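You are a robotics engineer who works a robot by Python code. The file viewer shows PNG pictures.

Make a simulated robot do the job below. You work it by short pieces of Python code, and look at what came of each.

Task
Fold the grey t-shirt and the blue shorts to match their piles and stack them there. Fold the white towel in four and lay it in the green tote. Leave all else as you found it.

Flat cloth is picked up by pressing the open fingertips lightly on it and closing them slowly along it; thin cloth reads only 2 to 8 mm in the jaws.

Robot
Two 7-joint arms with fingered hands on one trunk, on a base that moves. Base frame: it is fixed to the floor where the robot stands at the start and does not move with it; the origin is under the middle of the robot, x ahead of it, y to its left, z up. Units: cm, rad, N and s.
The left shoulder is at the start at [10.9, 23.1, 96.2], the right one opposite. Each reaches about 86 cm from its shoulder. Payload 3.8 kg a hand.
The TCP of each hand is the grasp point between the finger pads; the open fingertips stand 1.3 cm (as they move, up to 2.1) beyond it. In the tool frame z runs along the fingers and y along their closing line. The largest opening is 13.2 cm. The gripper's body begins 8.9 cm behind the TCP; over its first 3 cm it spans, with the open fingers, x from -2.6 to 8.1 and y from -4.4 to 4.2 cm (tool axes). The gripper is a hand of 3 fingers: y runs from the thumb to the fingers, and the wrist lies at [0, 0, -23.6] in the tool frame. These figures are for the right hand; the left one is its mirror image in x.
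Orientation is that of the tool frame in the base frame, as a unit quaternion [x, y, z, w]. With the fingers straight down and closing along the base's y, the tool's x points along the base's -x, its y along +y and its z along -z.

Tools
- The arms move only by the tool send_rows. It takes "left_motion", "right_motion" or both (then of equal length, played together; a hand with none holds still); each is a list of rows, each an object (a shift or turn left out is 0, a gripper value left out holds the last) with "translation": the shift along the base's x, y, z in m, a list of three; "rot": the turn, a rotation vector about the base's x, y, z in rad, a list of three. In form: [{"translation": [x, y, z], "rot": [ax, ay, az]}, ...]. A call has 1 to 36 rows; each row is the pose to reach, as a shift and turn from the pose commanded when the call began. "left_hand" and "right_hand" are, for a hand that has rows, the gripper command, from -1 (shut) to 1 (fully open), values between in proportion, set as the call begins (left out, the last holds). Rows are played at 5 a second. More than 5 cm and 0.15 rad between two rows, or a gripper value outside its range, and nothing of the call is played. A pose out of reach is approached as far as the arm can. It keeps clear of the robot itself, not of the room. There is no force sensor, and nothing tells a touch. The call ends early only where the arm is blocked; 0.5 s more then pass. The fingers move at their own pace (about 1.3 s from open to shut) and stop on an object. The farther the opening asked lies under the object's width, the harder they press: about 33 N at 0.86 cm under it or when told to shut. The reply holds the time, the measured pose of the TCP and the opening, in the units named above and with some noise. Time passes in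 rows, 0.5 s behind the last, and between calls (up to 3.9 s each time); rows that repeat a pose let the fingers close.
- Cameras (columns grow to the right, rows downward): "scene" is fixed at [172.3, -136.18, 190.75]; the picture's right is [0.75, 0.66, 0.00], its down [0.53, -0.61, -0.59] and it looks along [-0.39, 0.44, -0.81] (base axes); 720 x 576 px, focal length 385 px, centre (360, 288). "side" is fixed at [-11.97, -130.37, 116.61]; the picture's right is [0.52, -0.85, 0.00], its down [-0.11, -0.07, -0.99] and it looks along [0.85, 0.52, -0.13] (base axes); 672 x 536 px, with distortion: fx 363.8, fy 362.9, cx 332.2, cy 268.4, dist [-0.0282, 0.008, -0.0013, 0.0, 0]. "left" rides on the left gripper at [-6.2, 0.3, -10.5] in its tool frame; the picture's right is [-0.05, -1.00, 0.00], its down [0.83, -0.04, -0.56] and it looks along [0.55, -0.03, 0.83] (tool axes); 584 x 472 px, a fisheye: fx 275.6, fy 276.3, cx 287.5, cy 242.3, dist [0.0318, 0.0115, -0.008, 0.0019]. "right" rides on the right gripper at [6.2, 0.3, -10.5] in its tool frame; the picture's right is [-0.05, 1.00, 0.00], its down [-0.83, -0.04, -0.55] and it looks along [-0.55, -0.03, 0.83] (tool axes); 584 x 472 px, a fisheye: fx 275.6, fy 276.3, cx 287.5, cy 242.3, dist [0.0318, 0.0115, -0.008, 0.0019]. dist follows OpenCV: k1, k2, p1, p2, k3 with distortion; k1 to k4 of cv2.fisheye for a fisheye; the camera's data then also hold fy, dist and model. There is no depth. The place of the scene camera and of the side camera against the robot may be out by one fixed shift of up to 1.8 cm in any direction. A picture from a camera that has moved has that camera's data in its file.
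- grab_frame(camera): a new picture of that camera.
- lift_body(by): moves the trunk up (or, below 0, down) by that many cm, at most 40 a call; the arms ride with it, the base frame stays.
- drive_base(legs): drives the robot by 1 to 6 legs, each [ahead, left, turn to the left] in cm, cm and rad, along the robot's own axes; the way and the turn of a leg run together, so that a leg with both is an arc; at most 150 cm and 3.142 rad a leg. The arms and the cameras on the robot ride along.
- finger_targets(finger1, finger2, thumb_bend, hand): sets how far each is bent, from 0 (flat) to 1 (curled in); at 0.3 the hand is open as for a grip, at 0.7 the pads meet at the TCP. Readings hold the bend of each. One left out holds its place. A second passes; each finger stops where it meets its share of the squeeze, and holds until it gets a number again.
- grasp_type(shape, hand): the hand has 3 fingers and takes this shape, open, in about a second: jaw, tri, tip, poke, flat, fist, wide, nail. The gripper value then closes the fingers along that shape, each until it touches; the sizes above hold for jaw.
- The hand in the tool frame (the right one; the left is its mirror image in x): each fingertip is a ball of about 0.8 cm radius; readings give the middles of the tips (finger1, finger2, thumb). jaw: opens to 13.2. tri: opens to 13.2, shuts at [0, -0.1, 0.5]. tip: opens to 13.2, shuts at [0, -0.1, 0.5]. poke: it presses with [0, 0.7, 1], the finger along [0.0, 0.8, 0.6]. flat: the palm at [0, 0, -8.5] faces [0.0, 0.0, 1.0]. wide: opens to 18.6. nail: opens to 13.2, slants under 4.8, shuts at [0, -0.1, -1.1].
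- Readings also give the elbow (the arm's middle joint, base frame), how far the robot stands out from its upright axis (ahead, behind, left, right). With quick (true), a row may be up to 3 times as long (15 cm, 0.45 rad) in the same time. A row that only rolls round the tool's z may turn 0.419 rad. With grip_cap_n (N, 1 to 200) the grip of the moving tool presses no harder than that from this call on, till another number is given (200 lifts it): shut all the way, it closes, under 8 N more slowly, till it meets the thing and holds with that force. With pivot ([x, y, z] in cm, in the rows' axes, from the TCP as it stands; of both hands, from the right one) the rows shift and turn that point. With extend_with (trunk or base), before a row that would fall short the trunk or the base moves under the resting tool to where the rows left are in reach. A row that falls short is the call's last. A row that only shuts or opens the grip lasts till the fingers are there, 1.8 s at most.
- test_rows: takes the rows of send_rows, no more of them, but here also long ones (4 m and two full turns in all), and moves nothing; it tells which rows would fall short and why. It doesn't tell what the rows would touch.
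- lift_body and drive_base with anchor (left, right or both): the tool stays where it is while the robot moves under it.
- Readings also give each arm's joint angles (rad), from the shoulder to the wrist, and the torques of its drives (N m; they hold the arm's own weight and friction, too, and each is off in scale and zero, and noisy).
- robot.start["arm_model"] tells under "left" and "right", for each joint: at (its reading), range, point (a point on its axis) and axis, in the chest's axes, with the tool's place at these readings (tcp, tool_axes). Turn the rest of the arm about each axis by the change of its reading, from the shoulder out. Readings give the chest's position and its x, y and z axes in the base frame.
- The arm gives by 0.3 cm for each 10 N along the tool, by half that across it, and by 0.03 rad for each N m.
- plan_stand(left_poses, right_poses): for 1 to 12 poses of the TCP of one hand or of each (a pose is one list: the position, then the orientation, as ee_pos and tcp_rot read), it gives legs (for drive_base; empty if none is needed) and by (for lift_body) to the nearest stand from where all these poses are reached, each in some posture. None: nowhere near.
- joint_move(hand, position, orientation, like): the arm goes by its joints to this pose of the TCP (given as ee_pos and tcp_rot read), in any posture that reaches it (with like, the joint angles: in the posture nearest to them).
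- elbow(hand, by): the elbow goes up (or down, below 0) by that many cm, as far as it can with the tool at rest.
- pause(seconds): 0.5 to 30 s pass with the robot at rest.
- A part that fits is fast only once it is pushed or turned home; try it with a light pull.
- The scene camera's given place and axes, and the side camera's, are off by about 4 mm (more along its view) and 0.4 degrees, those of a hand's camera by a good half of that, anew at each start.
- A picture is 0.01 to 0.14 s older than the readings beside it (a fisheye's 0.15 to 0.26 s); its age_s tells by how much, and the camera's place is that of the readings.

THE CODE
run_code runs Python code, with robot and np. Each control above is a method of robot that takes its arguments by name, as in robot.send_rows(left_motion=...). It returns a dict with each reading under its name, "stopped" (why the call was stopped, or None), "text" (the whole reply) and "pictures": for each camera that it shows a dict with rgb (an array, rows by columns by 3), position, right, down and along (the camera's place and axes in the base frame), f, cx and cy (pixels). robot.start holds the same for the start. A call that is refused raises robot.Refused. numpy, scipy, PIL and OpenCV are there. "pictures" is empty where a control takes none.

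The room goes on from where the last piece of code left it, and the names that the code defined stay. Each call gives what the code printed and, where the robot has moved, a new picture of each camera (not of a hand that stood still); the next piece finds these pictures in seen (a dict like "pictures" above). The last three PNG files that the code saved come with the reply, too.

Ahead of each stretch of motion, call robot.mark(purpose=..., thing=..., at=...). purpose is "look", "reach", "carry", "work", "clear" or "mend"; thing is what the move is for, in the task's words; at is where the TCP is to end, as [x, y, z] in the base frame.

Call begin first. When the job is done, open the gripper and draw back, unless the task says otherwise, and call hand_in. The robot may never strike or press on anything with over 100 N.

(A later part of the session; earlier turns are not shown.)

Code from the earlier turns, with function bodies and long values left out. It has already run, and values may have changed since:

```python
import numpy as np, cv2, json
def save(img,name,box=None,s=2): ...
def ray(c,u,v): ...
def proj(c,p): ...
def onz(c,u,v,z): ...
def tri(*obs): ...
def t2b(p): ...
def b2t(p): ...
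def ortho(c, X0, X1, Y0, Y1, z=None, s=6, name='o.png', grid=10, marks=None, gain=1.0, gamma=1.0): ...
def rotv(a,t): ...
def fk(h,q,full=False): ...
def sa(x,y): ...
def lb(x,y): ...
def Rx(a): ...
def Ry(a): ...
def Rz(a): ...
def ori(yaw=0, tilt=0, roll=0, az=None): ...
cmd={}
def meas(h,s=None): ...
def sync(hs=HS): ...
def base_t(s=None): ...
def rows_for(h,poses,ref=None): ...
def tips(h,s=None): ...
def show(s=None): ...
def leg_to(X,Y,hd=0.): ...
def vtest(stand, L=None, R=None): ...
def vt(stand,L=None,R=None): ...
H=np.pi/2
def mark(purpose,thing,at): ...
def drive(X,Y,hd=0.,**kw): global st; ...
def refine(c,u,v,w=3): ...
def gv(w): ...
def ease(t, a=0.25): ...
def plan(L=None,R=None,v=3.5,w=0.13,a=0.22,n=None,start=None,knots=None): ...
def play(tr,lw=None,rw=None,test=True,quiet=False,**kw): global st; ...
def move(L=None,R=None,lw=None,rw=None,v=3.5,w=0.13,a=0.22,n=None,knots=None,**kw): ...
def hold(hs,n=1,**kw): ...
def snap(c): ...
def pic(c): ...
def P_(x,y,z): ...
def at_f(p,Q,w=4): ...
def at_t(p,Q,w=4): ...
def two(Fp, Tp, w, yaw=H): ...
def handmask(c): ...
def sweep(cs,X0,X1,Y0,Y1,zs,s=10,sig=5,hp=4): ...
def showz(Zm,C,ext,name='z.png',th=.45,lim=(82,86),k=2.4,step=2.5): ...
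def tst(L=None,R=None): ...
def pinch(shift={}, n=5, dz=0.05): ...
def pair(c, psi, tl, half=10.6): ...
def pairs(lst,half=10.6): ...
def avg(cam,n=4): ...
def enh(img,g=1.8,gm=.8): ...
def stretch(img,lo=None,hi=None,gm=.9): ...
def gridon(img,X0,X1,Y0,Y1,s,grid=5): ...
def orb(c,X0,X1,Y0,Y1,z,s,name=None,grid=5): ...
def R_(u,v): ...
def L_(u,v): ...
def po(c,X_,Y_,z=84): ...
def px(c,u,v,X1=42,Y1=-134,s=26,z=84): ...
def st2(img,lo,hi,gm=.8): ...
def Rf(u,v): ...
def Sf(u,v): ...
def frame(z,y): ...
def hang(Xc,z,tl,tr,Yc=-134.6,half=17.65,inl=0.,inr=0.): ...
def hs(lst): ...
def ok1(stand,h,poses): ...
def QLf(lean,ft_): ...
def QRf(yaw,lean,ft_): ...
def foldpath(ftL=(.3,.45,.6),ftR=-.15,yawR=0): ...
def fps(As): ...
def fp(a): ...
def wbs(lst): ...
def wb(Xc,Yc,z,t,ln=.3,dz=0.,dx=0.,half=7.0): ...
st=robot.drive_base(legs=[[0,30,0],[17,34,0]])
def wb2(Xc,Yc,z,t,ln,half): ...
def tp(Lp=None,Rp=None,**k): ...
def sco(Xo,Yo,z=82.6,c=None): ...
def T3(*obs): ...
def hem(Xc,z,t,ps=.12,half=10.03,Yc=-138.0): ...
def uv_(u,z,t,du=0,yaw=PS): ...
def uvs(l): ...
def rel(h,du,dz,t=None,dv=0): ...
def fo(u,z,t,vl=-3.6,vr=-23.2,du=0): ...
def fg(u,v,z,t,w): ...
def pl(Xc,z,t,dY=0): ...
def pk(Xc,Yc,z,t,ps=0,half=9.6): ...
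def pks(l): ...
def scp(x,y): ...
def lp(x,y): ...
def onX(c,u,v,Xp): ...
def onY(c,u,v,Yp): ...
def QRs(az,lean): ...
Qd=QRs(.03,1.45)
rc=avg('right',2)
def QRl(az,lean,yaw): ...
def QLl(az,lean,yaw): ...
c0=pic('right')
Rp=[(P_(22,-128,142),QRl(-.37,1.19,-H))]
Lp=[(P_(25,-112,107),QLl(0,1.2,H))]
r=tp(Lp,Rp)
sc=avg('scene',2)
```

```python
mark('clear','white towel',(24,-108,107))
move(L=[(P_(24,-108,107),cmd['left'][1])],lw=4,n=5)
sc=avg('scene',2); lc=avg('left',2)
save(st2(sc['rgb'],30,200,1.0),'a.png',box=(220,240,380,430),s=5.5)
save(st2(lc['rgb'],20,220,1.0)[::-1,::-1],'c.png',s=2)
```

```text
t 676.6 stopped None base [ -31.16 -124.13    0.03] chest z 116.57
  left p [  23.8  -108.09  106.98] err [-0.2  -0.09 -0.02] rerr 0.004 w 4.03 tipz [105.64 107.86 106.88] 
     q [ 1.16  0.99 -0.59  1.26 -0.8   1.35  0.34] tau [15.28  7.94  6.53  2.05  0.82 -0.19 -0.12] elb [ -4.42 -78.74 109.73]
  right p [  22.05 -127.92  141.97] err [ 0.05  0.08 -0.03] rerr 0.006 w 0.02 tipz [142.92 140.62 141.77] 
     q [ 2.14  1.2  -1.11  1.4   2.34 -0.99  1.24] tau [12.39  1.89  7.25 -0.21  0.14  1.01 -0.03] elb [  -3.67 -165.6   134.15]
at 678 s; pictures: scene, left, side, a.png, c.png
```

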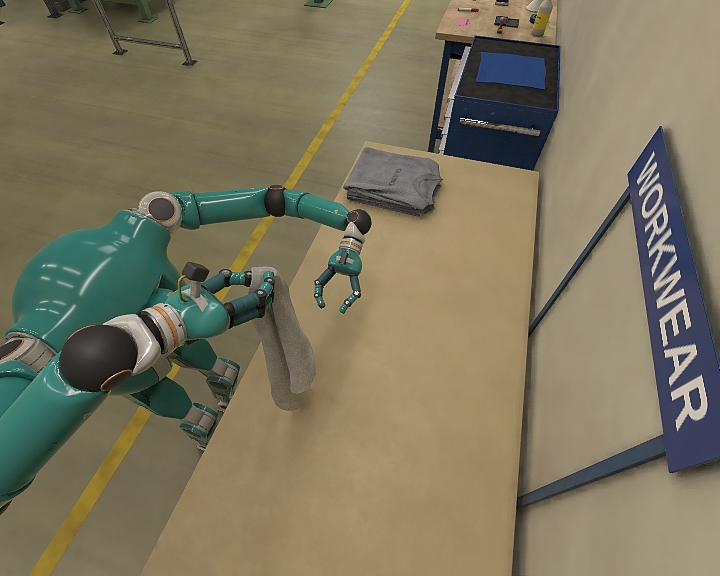

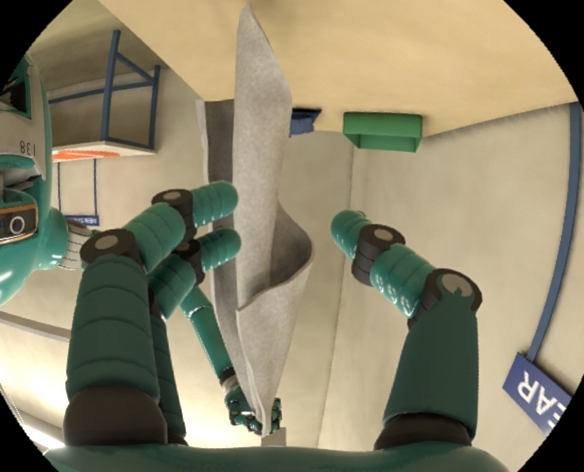

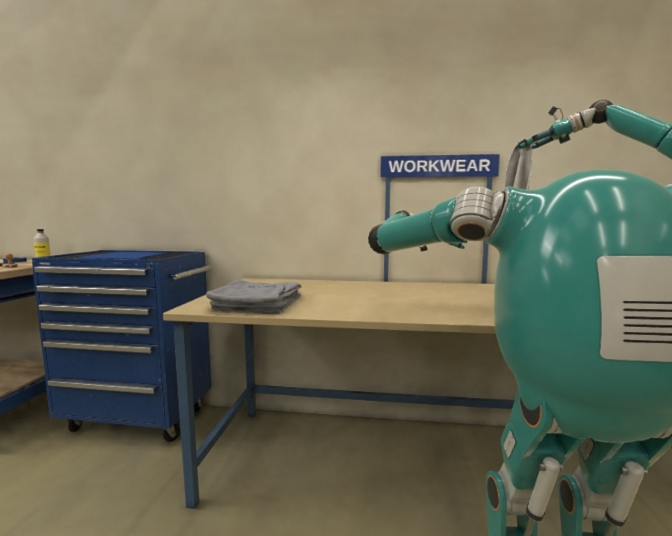

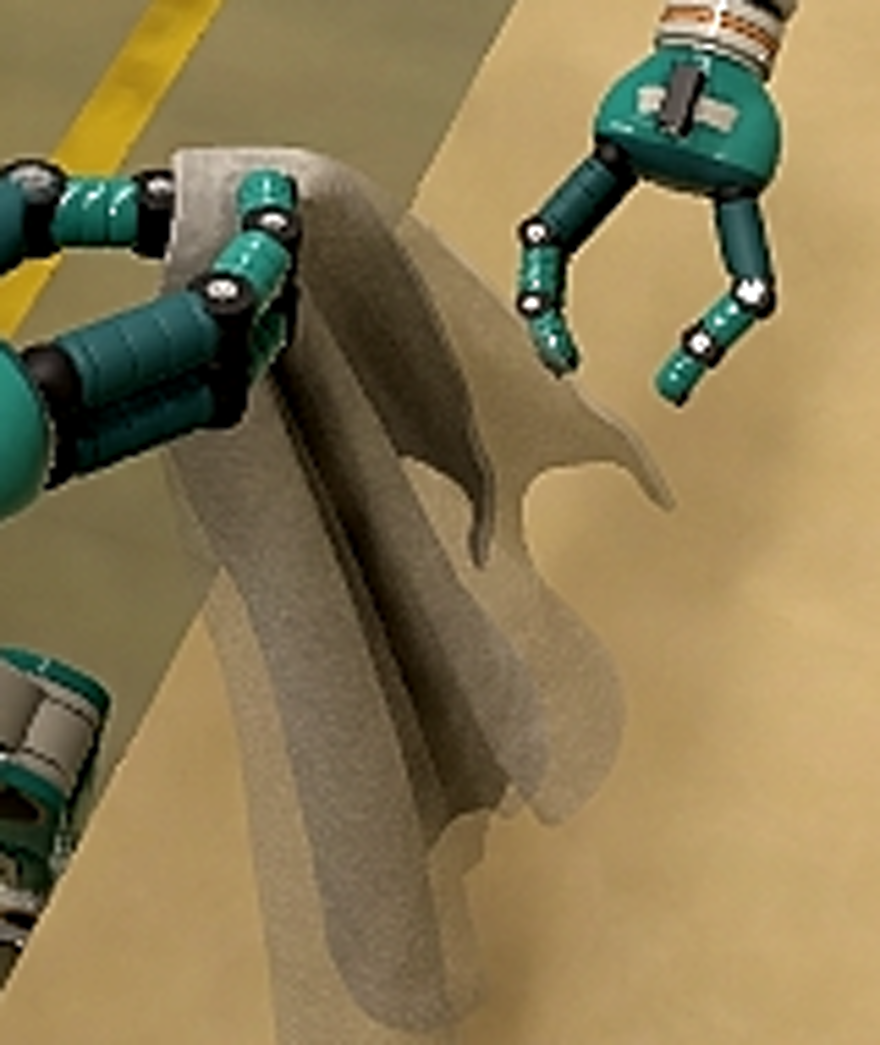

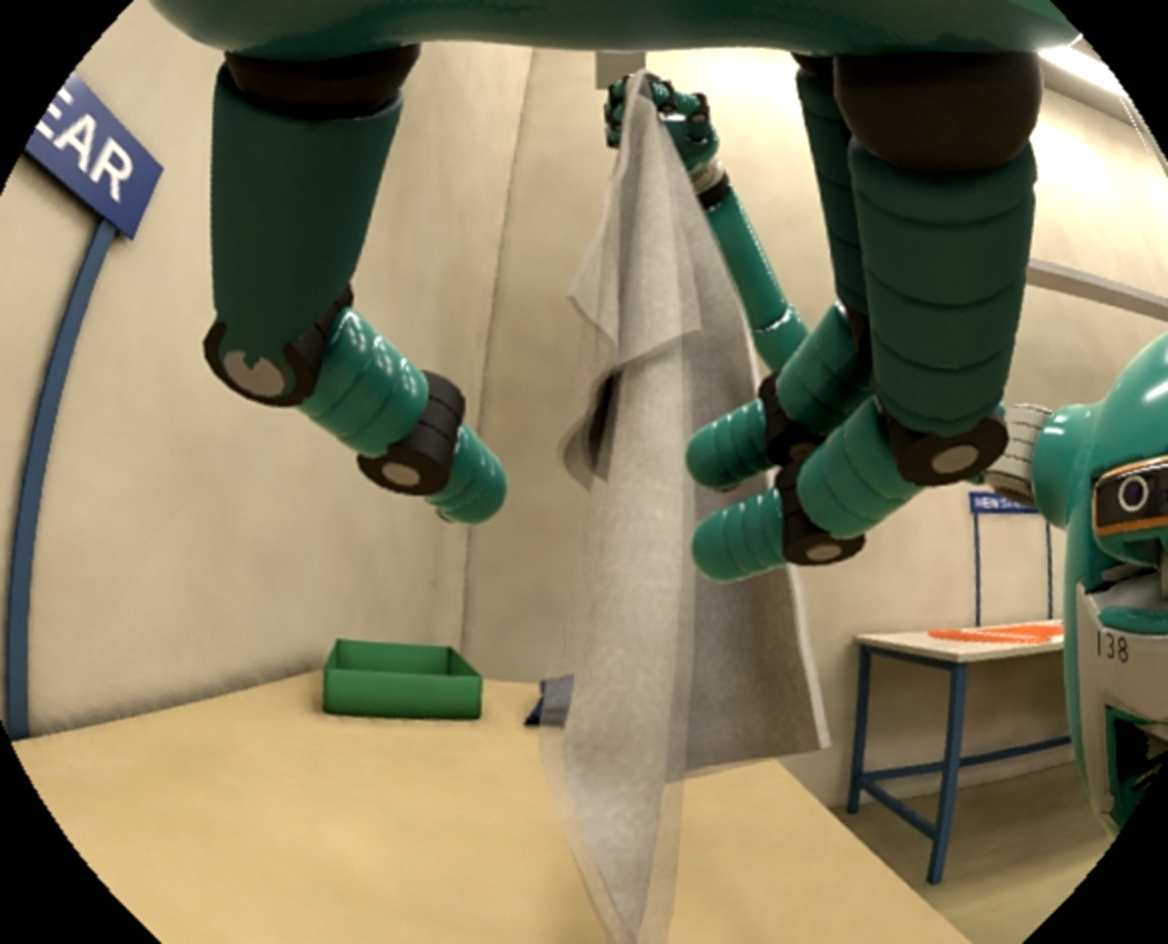

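```python
l1=snap('left'); sc=avg('scene',6); lc=avg('left',3); rc=avg('right',3); sd=avg('side',3)
print(np.abs(l1['rgb'].astype(float)-lc['rgb']).mean())
save(st2(sc['rgb'],30,200,1.0),'a.png',box=(220,240,380,430),s=5.5)
save(st2(lc['rgb'],20,220,1.0)[::-1,::-1],'c.png',s=2)
save(st2(rc['rgb'],20,220,1.0),'b.png',box=(190,150,400,440),s=3.5)
```

```text
5.720221683693213
at 685 s; pictures: a.png, c.png, b.png
```

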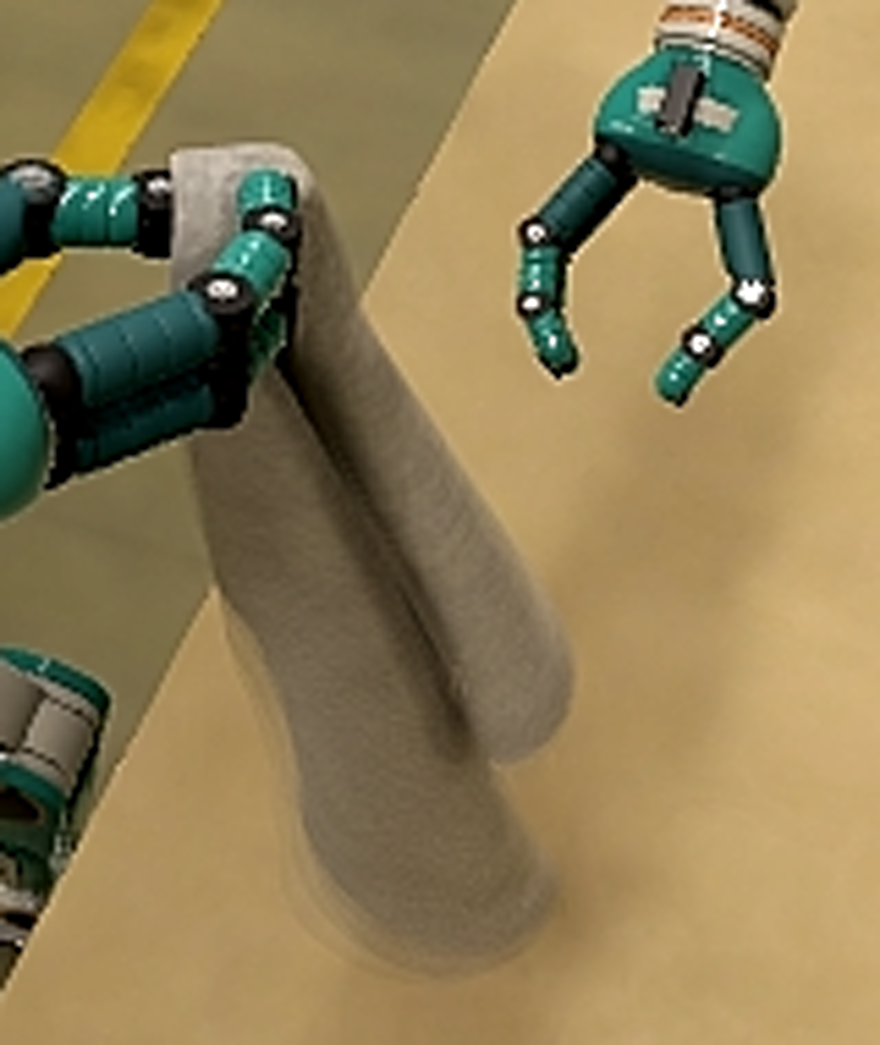

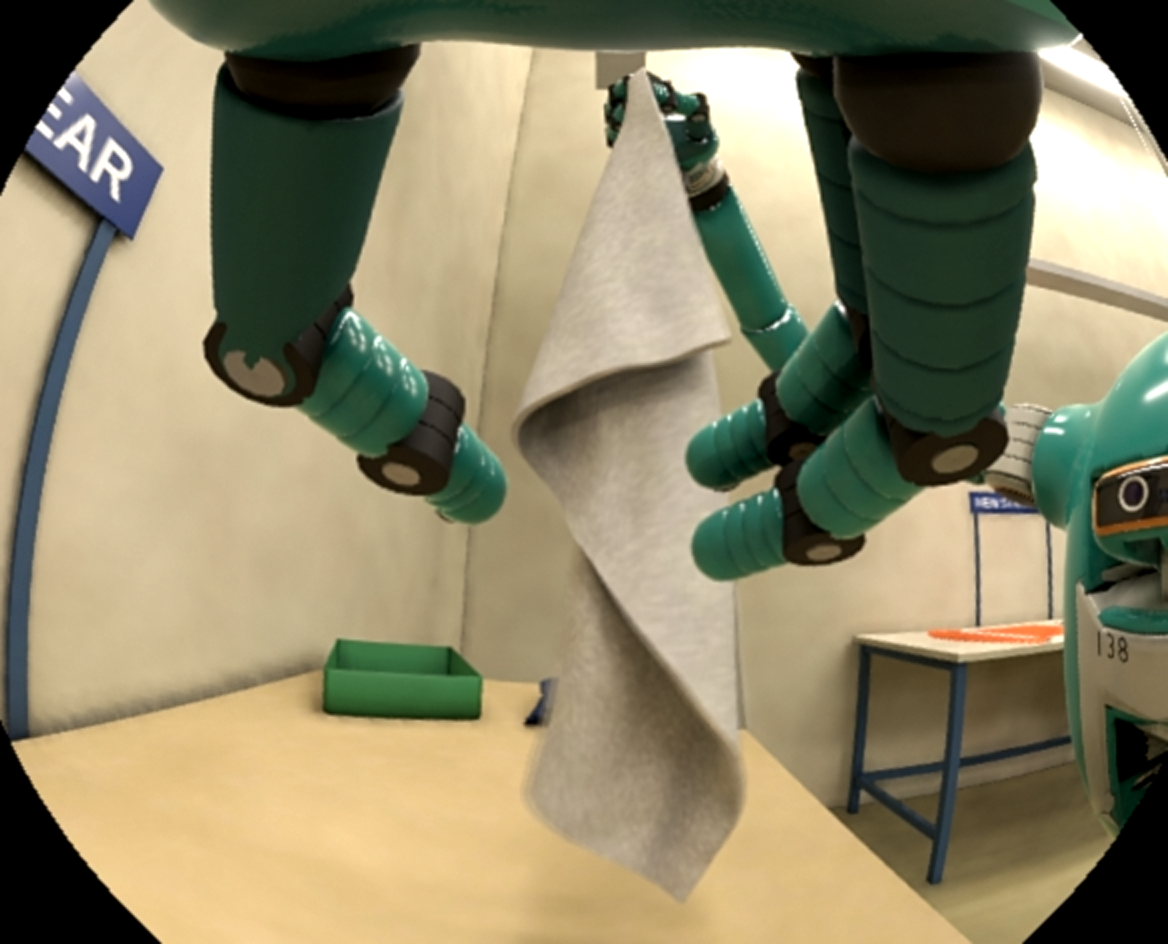

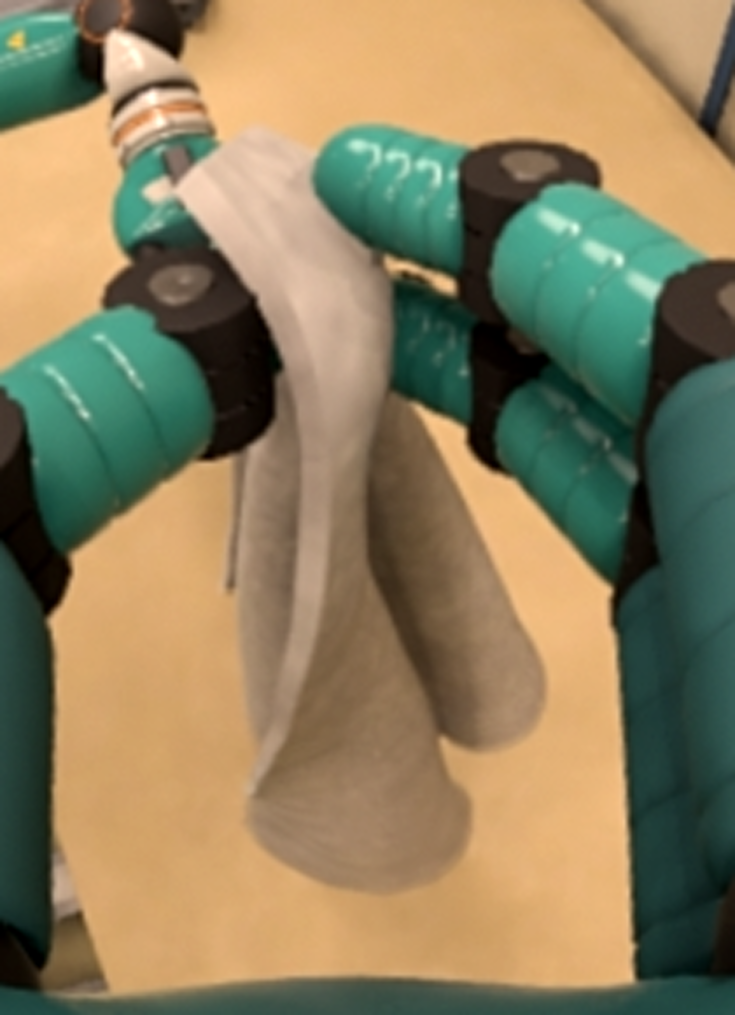

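```python
l1=snap('left'); sc=avg('scene',6); lc=avg('left',3); rc=avg('right',3); sd=avg('side',3)
print(np.abs(l1['rgb'].astype(float)-lc['rgb']).mean())
save(st2(sc['rgb'],30,170,1.0),'a.png',box=(240,255,340,430),s=7)
save(st2(lc['rgb'],20,220,1.0)[::-1,::-1],'c.png',box=(230,20,410,472),s=3)
save(st2(rc['rgb'],20,220,1.0),'b.png',box=(230,230,360,420),s=6)
```

```text
7.939138563191704
at 689 s; pictures: a.png, c.png, b.png
```

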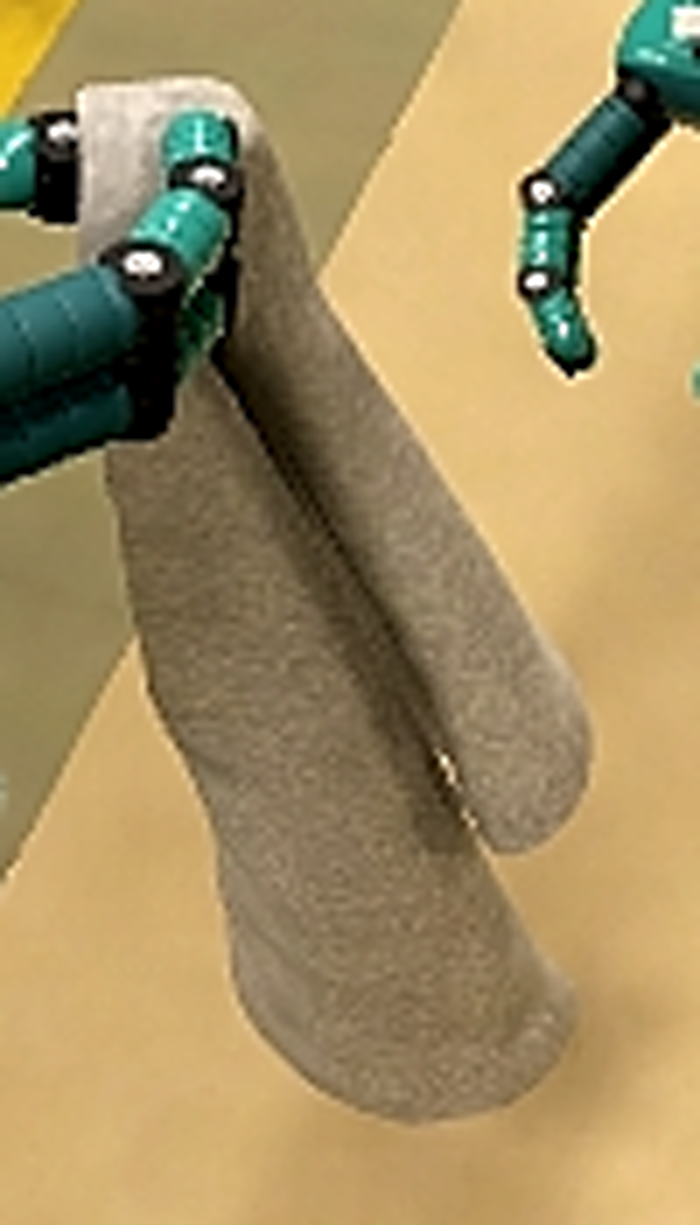

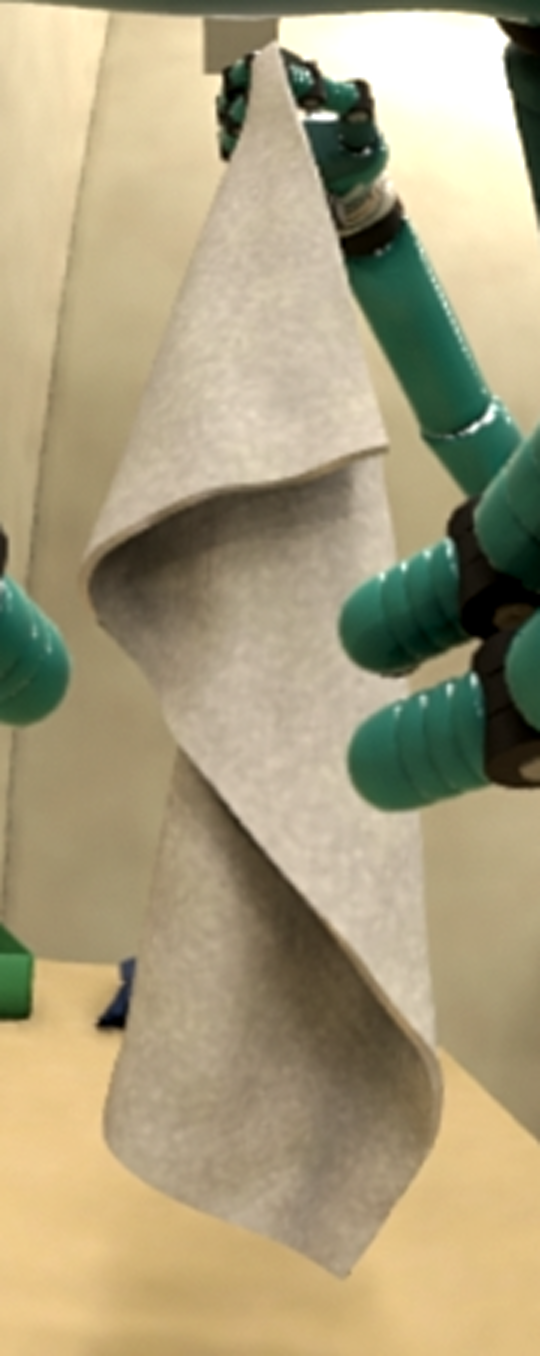

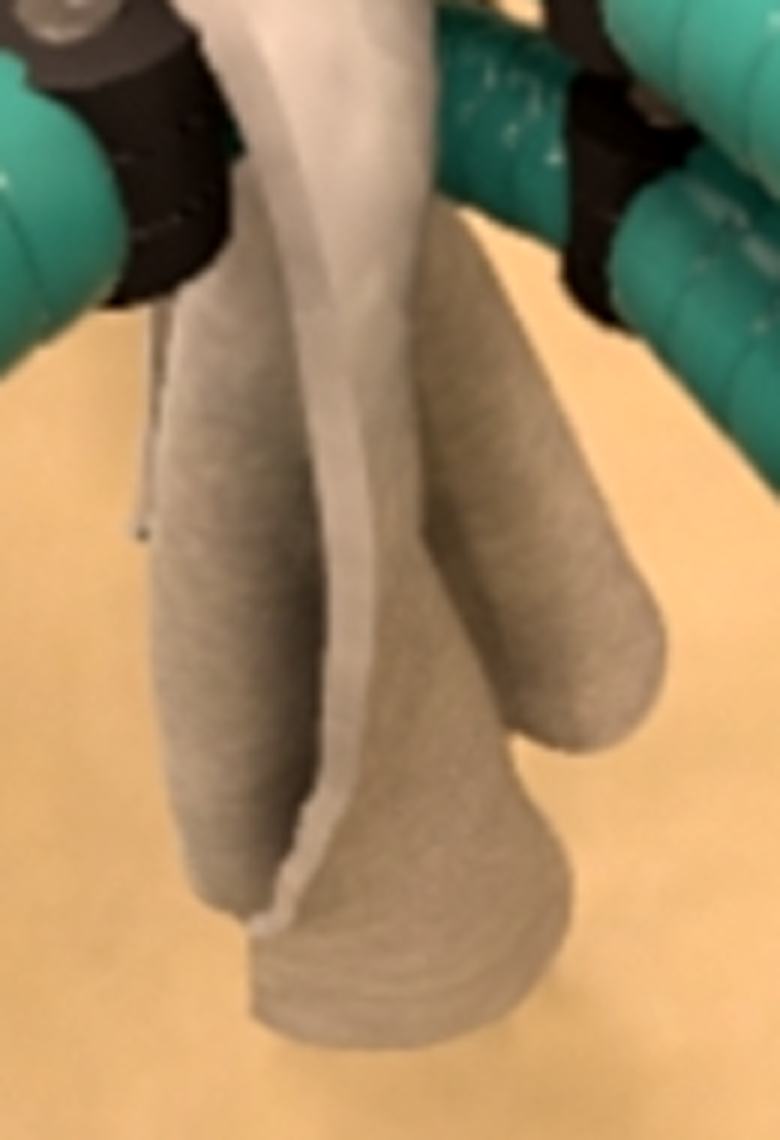

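```python
def lq(x,y): return (lc,583-(230+x/3-.33),471-(20+y/3-.33))
pC=T3(lq(387,445),(rc,253.3,319.5)); print('C',pC); print(proj(sc,t2b(pC[0])),proj(sd,t2b(pC[0])))
print('far pleat',T3(lq(85,580),(rc,230+665/6,230+650/6),(sc,240+590/7,255+760/7)))
for z in (100,104,108,112): print('near pleat',z,b2t(onz(rc,230+165/6,230+800/6,z)))
print('A',[onY(*lq(348,1277),Yp) for Yp in (-124,-127,-130)])
print('B',[b2t(onz(rc,230+255/6,230+1010/6,z)) for z in (96,99)])
for nm,(x,y) in dict(e1=(300,475),e2=(220,492),e3=(150,525),e4=(100,560)).items(): print(nm,[onY(*lq(x,y),Yp) for Yp in (-120,-122)])
print(tips('right'))
```

```text
C (array([  18.07, -121.95,  117.56]), array([0.31, 0.31]))
[283.92 323.52] [502.82 216.91]
far pleat (array([  28.77, -127.46,  113.87]), array([0.03, 0.75, 0.77]))
near pleat 100 [  15.56 -123.9   100.  ]
near pleat 104 [  15.87 -124.75  104.  ]
near pleat 108 [  16.17 -125.6   108.  ]
near pleat 112 [  16.48 -126.45  112.  ]
A [array([  17.68, -124.  ,   88.11]), array([  17.07, -127.  ,   86.29]), array([  16.46, -130.  ,   84.47])]
B [array([  15.48, -130.64,   96.  ]), array([  15.69, -130.87,   99.  ])]
e1 [array([  21.  , -120.  ,  115.47]), array([  20.81, -122.  ,  116.34])]
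e2 [array([  23.49, -120.  ,  114.77]), array([  23.5 , -122.  ,  115.58])]
e3 [array([  25.6, -120. ,  113.6]), array([  25.79, -122.  ,  114.31])]
e4 [array([  27.06, -120.  ,  112.42]), array([  27.37, -122.  ,  113.03])]
[[  22.81 -127.24  142.92]
 [  22.72 -128.1   140.62]
 [  21.53 -127.2   141.77]]
at 689 s; pictures: none, as the robot has not moved
```

```python
def QLp(az,lean): return Rz(az+H)@Rx(-lean)@ori(H,0)   # left hand pointing along az, camera below
Qc=QLp(-.62,1.4); print(Qc.round(2))
tc=P_(21,-121.6,119.0)-Qc[:,2]*.45
Lp=[(P_(18,-113,115),QLp(-1.1,1.3)),(tc+P_(-4.6,2.6,0),QLp(-.75,1.4)),(tc+P_(-4.0,.3,0),QLp(-.68,1.4))]
print(tp(Lp+[(tc,Qc)]))
```

```text
[[ 0.14 -0.58  0.8 ]
 [-0.1  -0.81 -0.57]
 [ 0.99 -0.   -0.17]]
(11, 'every row is in reach')
at 689 s; pictures: scene, side
```

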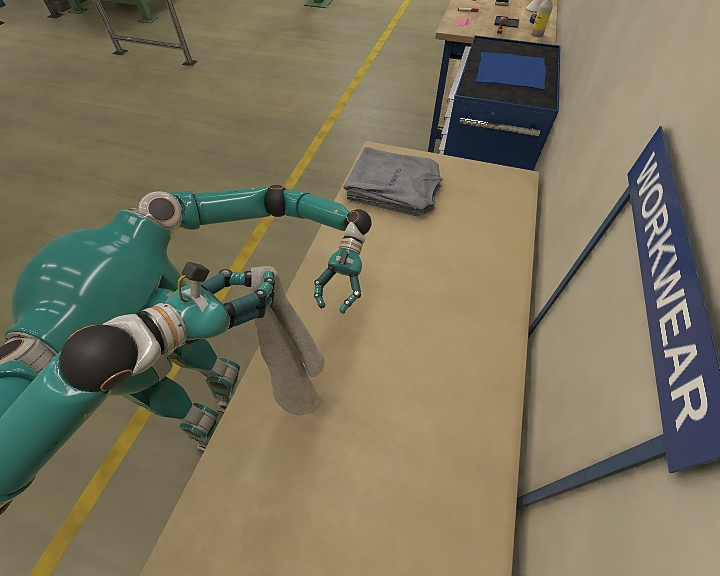

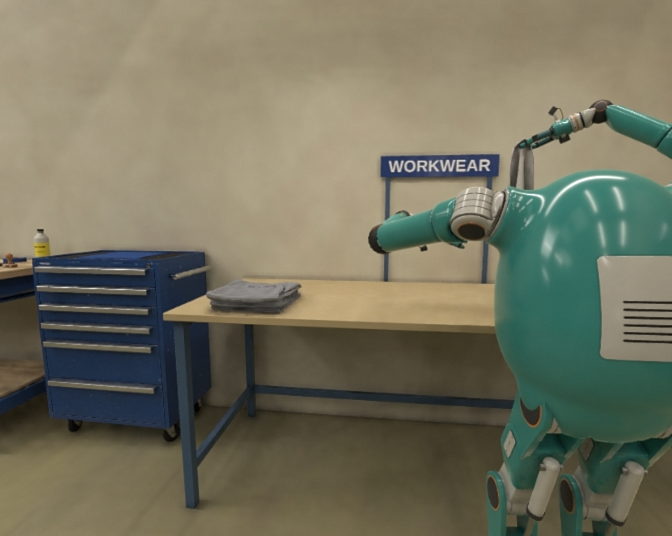

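```python
mark('reach','white towel',tc)
move(L=Lp,lw=3.2,v=2.5)
lc=pic('left')
save(st2(lc['rgb'],20,220,1.0)[::-1,::-1],'c.png',box=(150,20,450,400),s=3)
rc=snap('right'); save(st2(rc['rgb'],20,220,1.0),'b.png',box=(170,230,360,420),s=5)
print(tips('left'))
```

```text
t 691.5 stopped None base [ -31.16 -124.13    0.03] chest z 116.72
  left p [  16.51 -121.11  119.05] err [-0.13 -0.07 -0.03] rerr 0.003 w 3.17 tipz [117.77 120.15 119.06] 
     q [ 1.22  0.99 -0.6   2.42 -2.54  1.06  2.55] tau [12.24  5.64  5.75 -0.08 -0.64 -0.49 -0.09] elb [ -3.78 -79.26 111.28]
  right p [  22.03 -127.96  142.08] err [0.03 0.04 0.08] rerr 0.006 w 0.02 tipz [143.03 140.73 141.88] 
     q [ 2.13  1.2  -1.11  1.4   2.34 -0.99  1.24] tau [12.59  2.55  7.37 -0.72  0.06  0.93 -0.03] elb [  -3.83 -165.37  133.8 ]
[[  15.23 -123.08  117.77]
 [  15.54 -123.38  120.15]
 [  18.48 -119.46  119.06]]
at 693 s; pictures: scene, left, side, c.png, b.png
```

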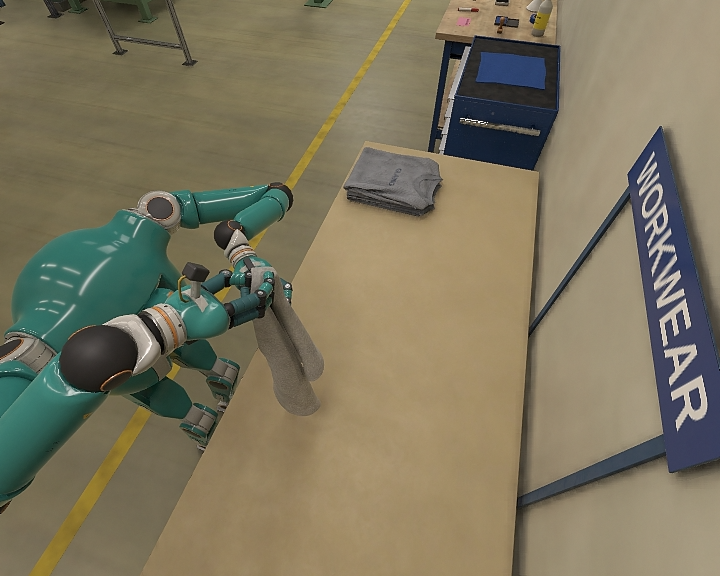

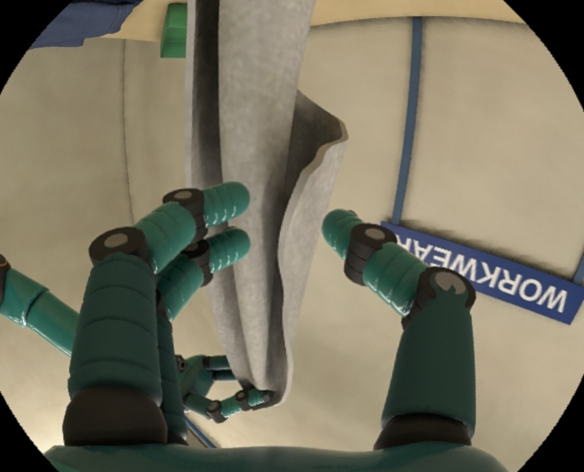

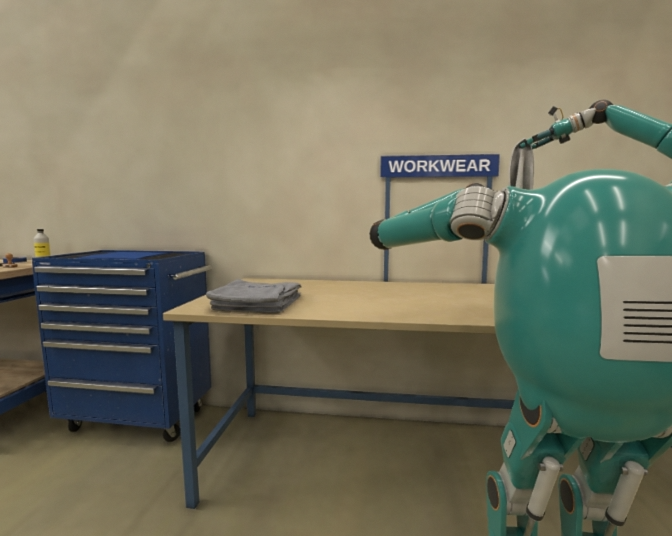

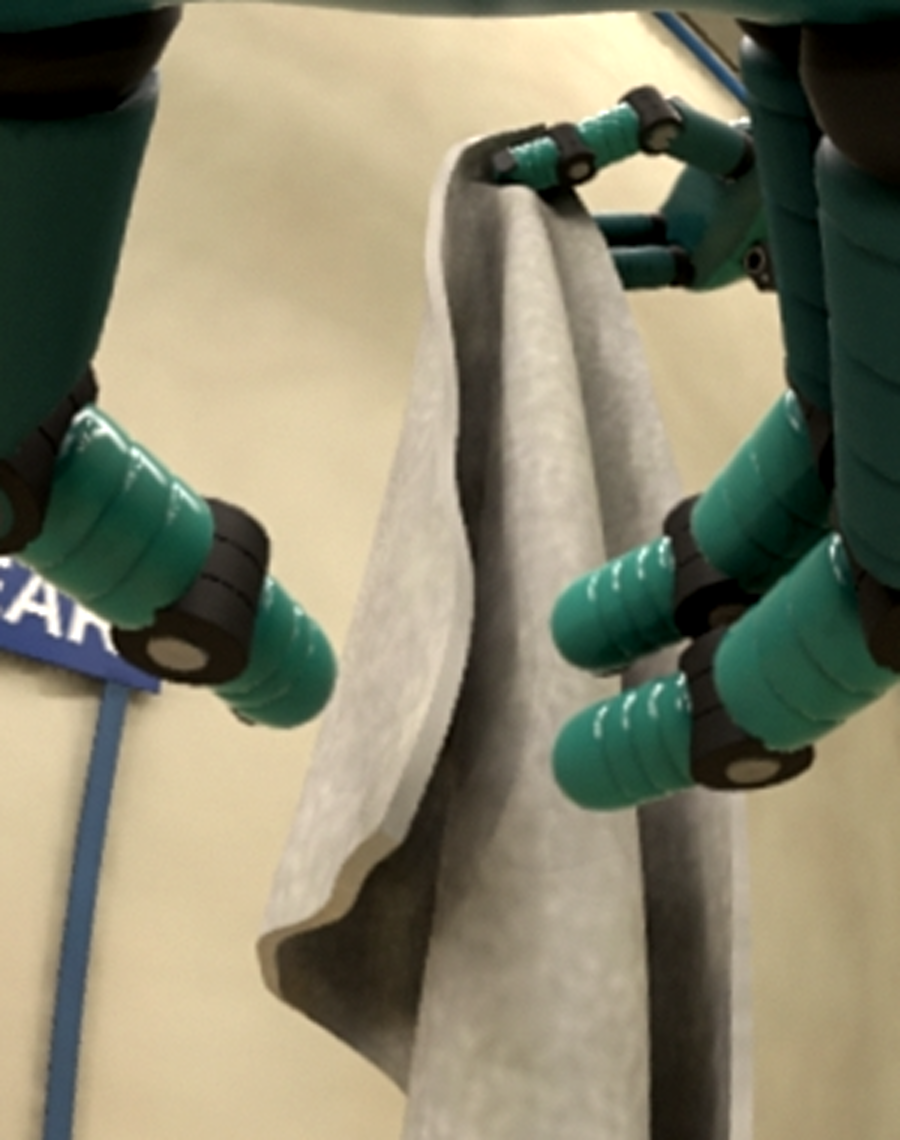

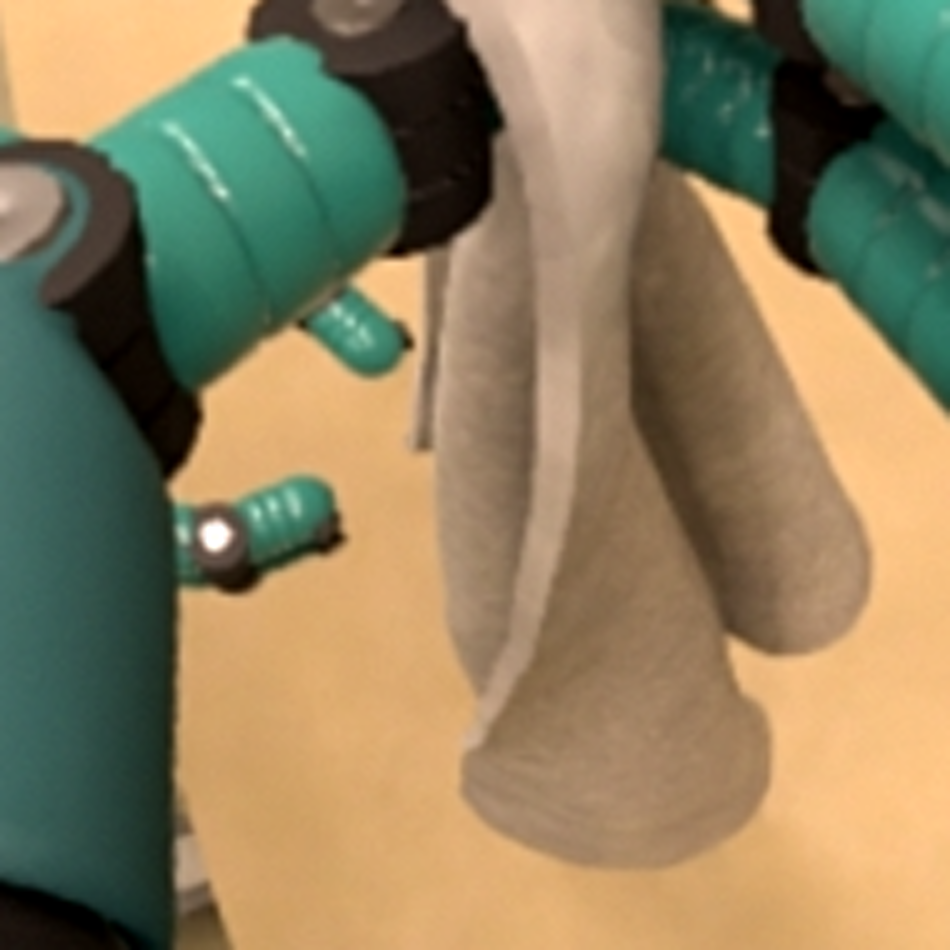

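```python
lc=avg('left',2); rc=avg('right',2)
pC=T3((lc,303,172.7),(rc,253.4,319.4)); print(pC)
for uv in [(290,200),(278,240),(280,280)]: print(uv,[onX(lc,*uv,Xp).round(1) for Xp in (18.5,19.5)])
for uv in [(290,150),(297,100),(270,200)]: print('pleat',uv,[onX(lc,*uv,Xp).round(1) for Xp in (19,21,23)])
print(proj(rc,t2b(tips('left'))))
```

```text
(array([  18.38, -121.82,  116.9 ]), array([0.01, 0.01]))
(290, 200) [array([  18.5, -122.6,  118.5]), array([  19.5, -123.4,  118.8])]
(278, 240) [array([  18.5, -123.3,  120.9]), array([  19.5, -124.1,  121.5])]
(280, 280) [array([  18.5, -123. ,  123.5]), array([  19.5, -123.8,  124.3])]
pleat (290, 150) [array([  19. , -123.2,  115.9]), array([  21. , -124.7,  116.2]), array([  23. , -126.3,  116.4])]
pleat (297, 100) [array([  19. , -122.9,  113.3]), array([  21. , -124.4,  113.1]), array([  23. , -125.9,  112.9])]
pleat (270, 200) [array([  19. , -124.4,  118.9]), array([  21. , -126.2,  119.7]), array([  23. , -128. ,  120.4])]
[[232.64 334.41]
 [231.32 330.39]
 [245.58 297.53]]
at 694 s; pictures: none, as the robot has not moved
```

```python
move(L=[(P_(17.3,-121.95,118.4),QLp(-.66,1.4)),(P_(20.8,-121.9,118.4),Qc)],v=1.3)
lc=pic('left')
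save(st2(lc['rgb'],20,220,1.0)[::-1,::-1],'c.png',box=(150,20,450,400),s=3)
rc=snap('right'); save(st2(rc['rgb'],20,220,1.0),'b.png',box=(170,230,360,420),s=5)
```

```text
t 695.6 stopped None base [ -31.16 -124.13    0.03] chest z 116.8
  left p [  20.78 -122.03  118.51] err [-0.02 -0.13  0.11] rerr 0.003 w 3.17 tipz [117.23 119.61 118.52] 
     q [ 1.24  0.9  -0.66  2.29 -2.63  1.06  2.53] tau [12.56  4.67  6.23  0.06 -0.77 -0.56 -0.15] elb [ -2.12 -81.52 110.2 ]
  right p [  21.99 -128.    142.13] err [-0.01 -0.    0.13] rerr 0.006 w 0.02 tipz [143.08 140.78 141.93] 
     q [ 2.13  1.2  -1.11  1.4   2.34 -0.99  1.24] tau [11.88  1.81  6.67 -1.03  0.2   1.04 -0.06] elb [  -3.95 -165.36  133.83]
at 697 s; pictures: scene, left, side, c.png, b.png
```

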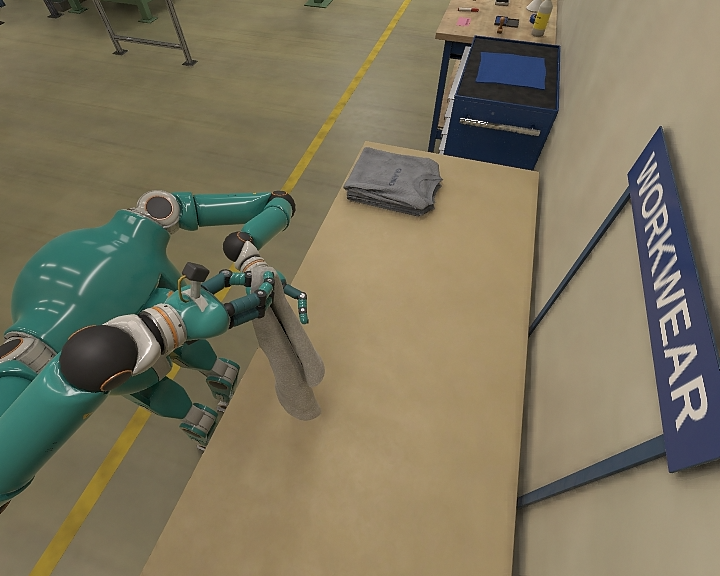

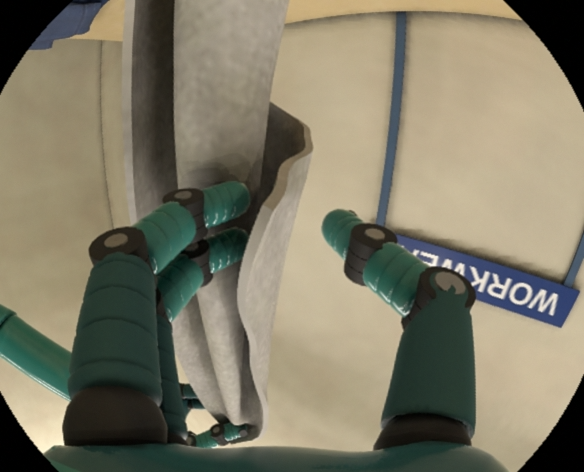

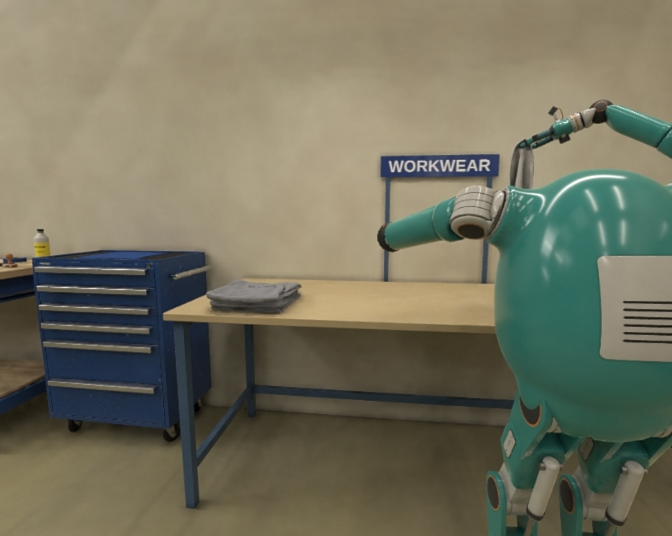

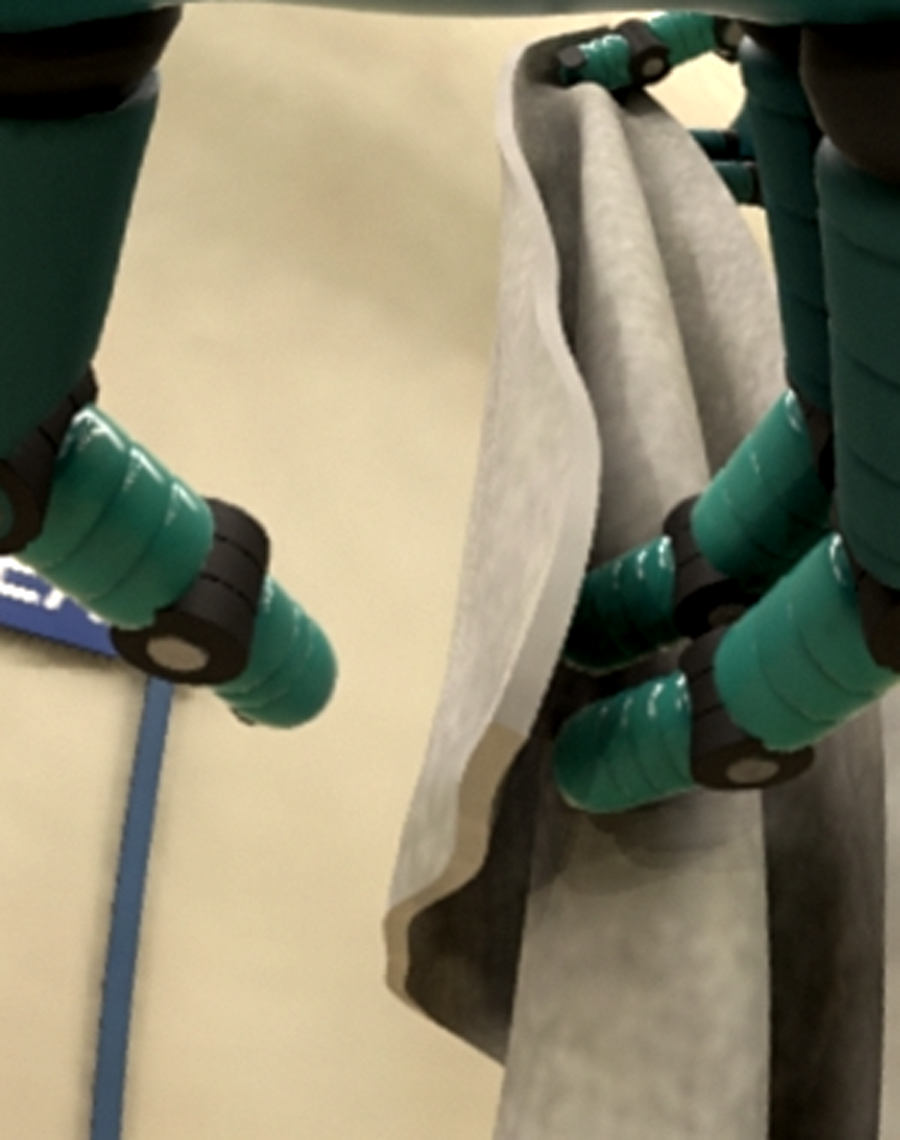

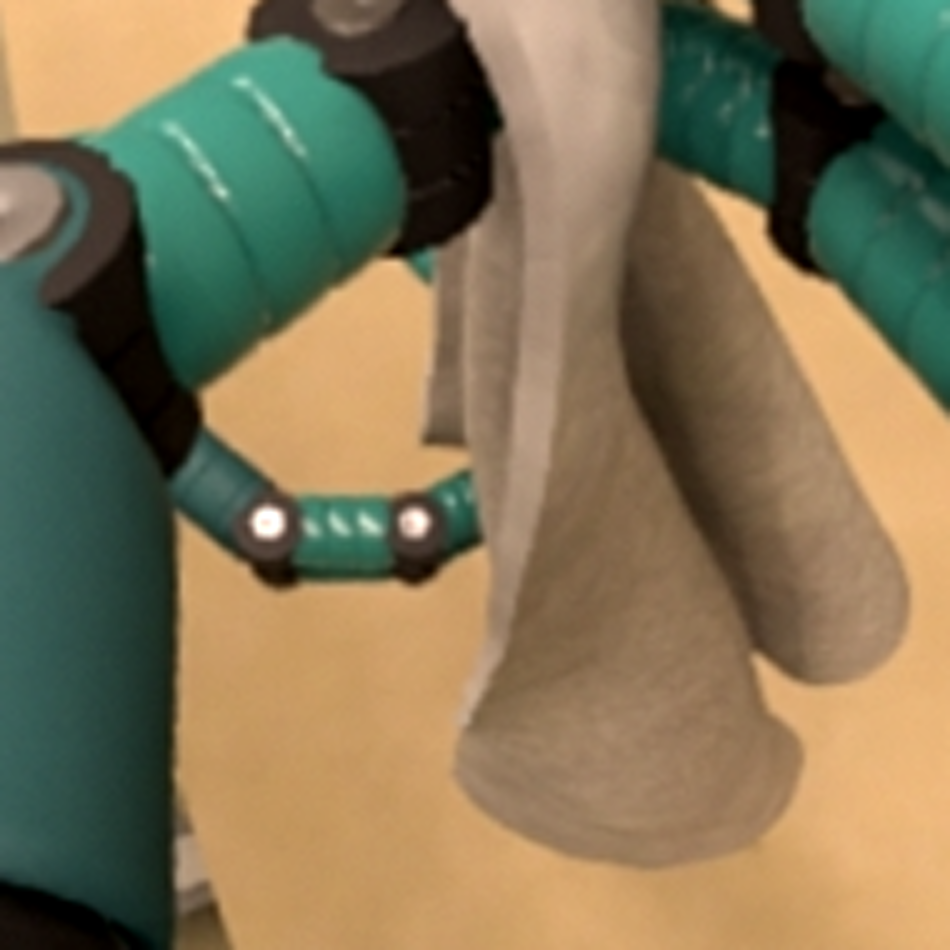

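```python
print(T3((lc,263,206),(rc,255,318)),tips('left'))
mark('work','white towel',(20,-112,130))
p0=cmd['left'][0]
play({'left':[(p0+P_(.15,-.2,0)*f,Qc) for f in (.4,.8,1,1)]},test=False,quiet=True,grip_cap_n=25,lw=0)
show()
lc=pic('left')
save(st2(lc['rgb'],20,220,1.0)[::-1,::-1],'c.png',box=(150,120,450,400),s=3)
```

```text
(array([  18.66, -121.67,  116.82]), array([0.04, 0.04])) [[  19.63 -124.08  117.23]
 [  19.95 -124.36  119.61]
 [  22.65 -120.26  118.52]]
t 698.2 stopped None base [ -31.16 -124.13    0.03] chest z 116.79
  left p [  20.87 -122.18  118.45] err [-0.08 -0.08  0.05] rerr 0.006 w 0.17 tipz [117.14 119.58 118.39] 
     q [ 1.25  0.9  -0.66  2.28 -2.63  1.07  2.53] tau [12.67  4.81  6.42  0.31 -0.66 -0.44 -0.08] elb [ -2.17 -81.82 110.23]
  right p [  22.01 -127.99  142.09] err [0.01 0.01 0.09] rerr 0.006 w 0.02 tipz [143.04 140.74 141.89] 
     q [ 2.13  1.2  -1.11  1.4   2.34 -0.99  1.24] tau [12.11  2.18  7.47 -0.75  0.1   0.97  0.04] elb [  -3.95 -165.36  133.83]
at 698 s; pictures: scene, left, side, c.png
```

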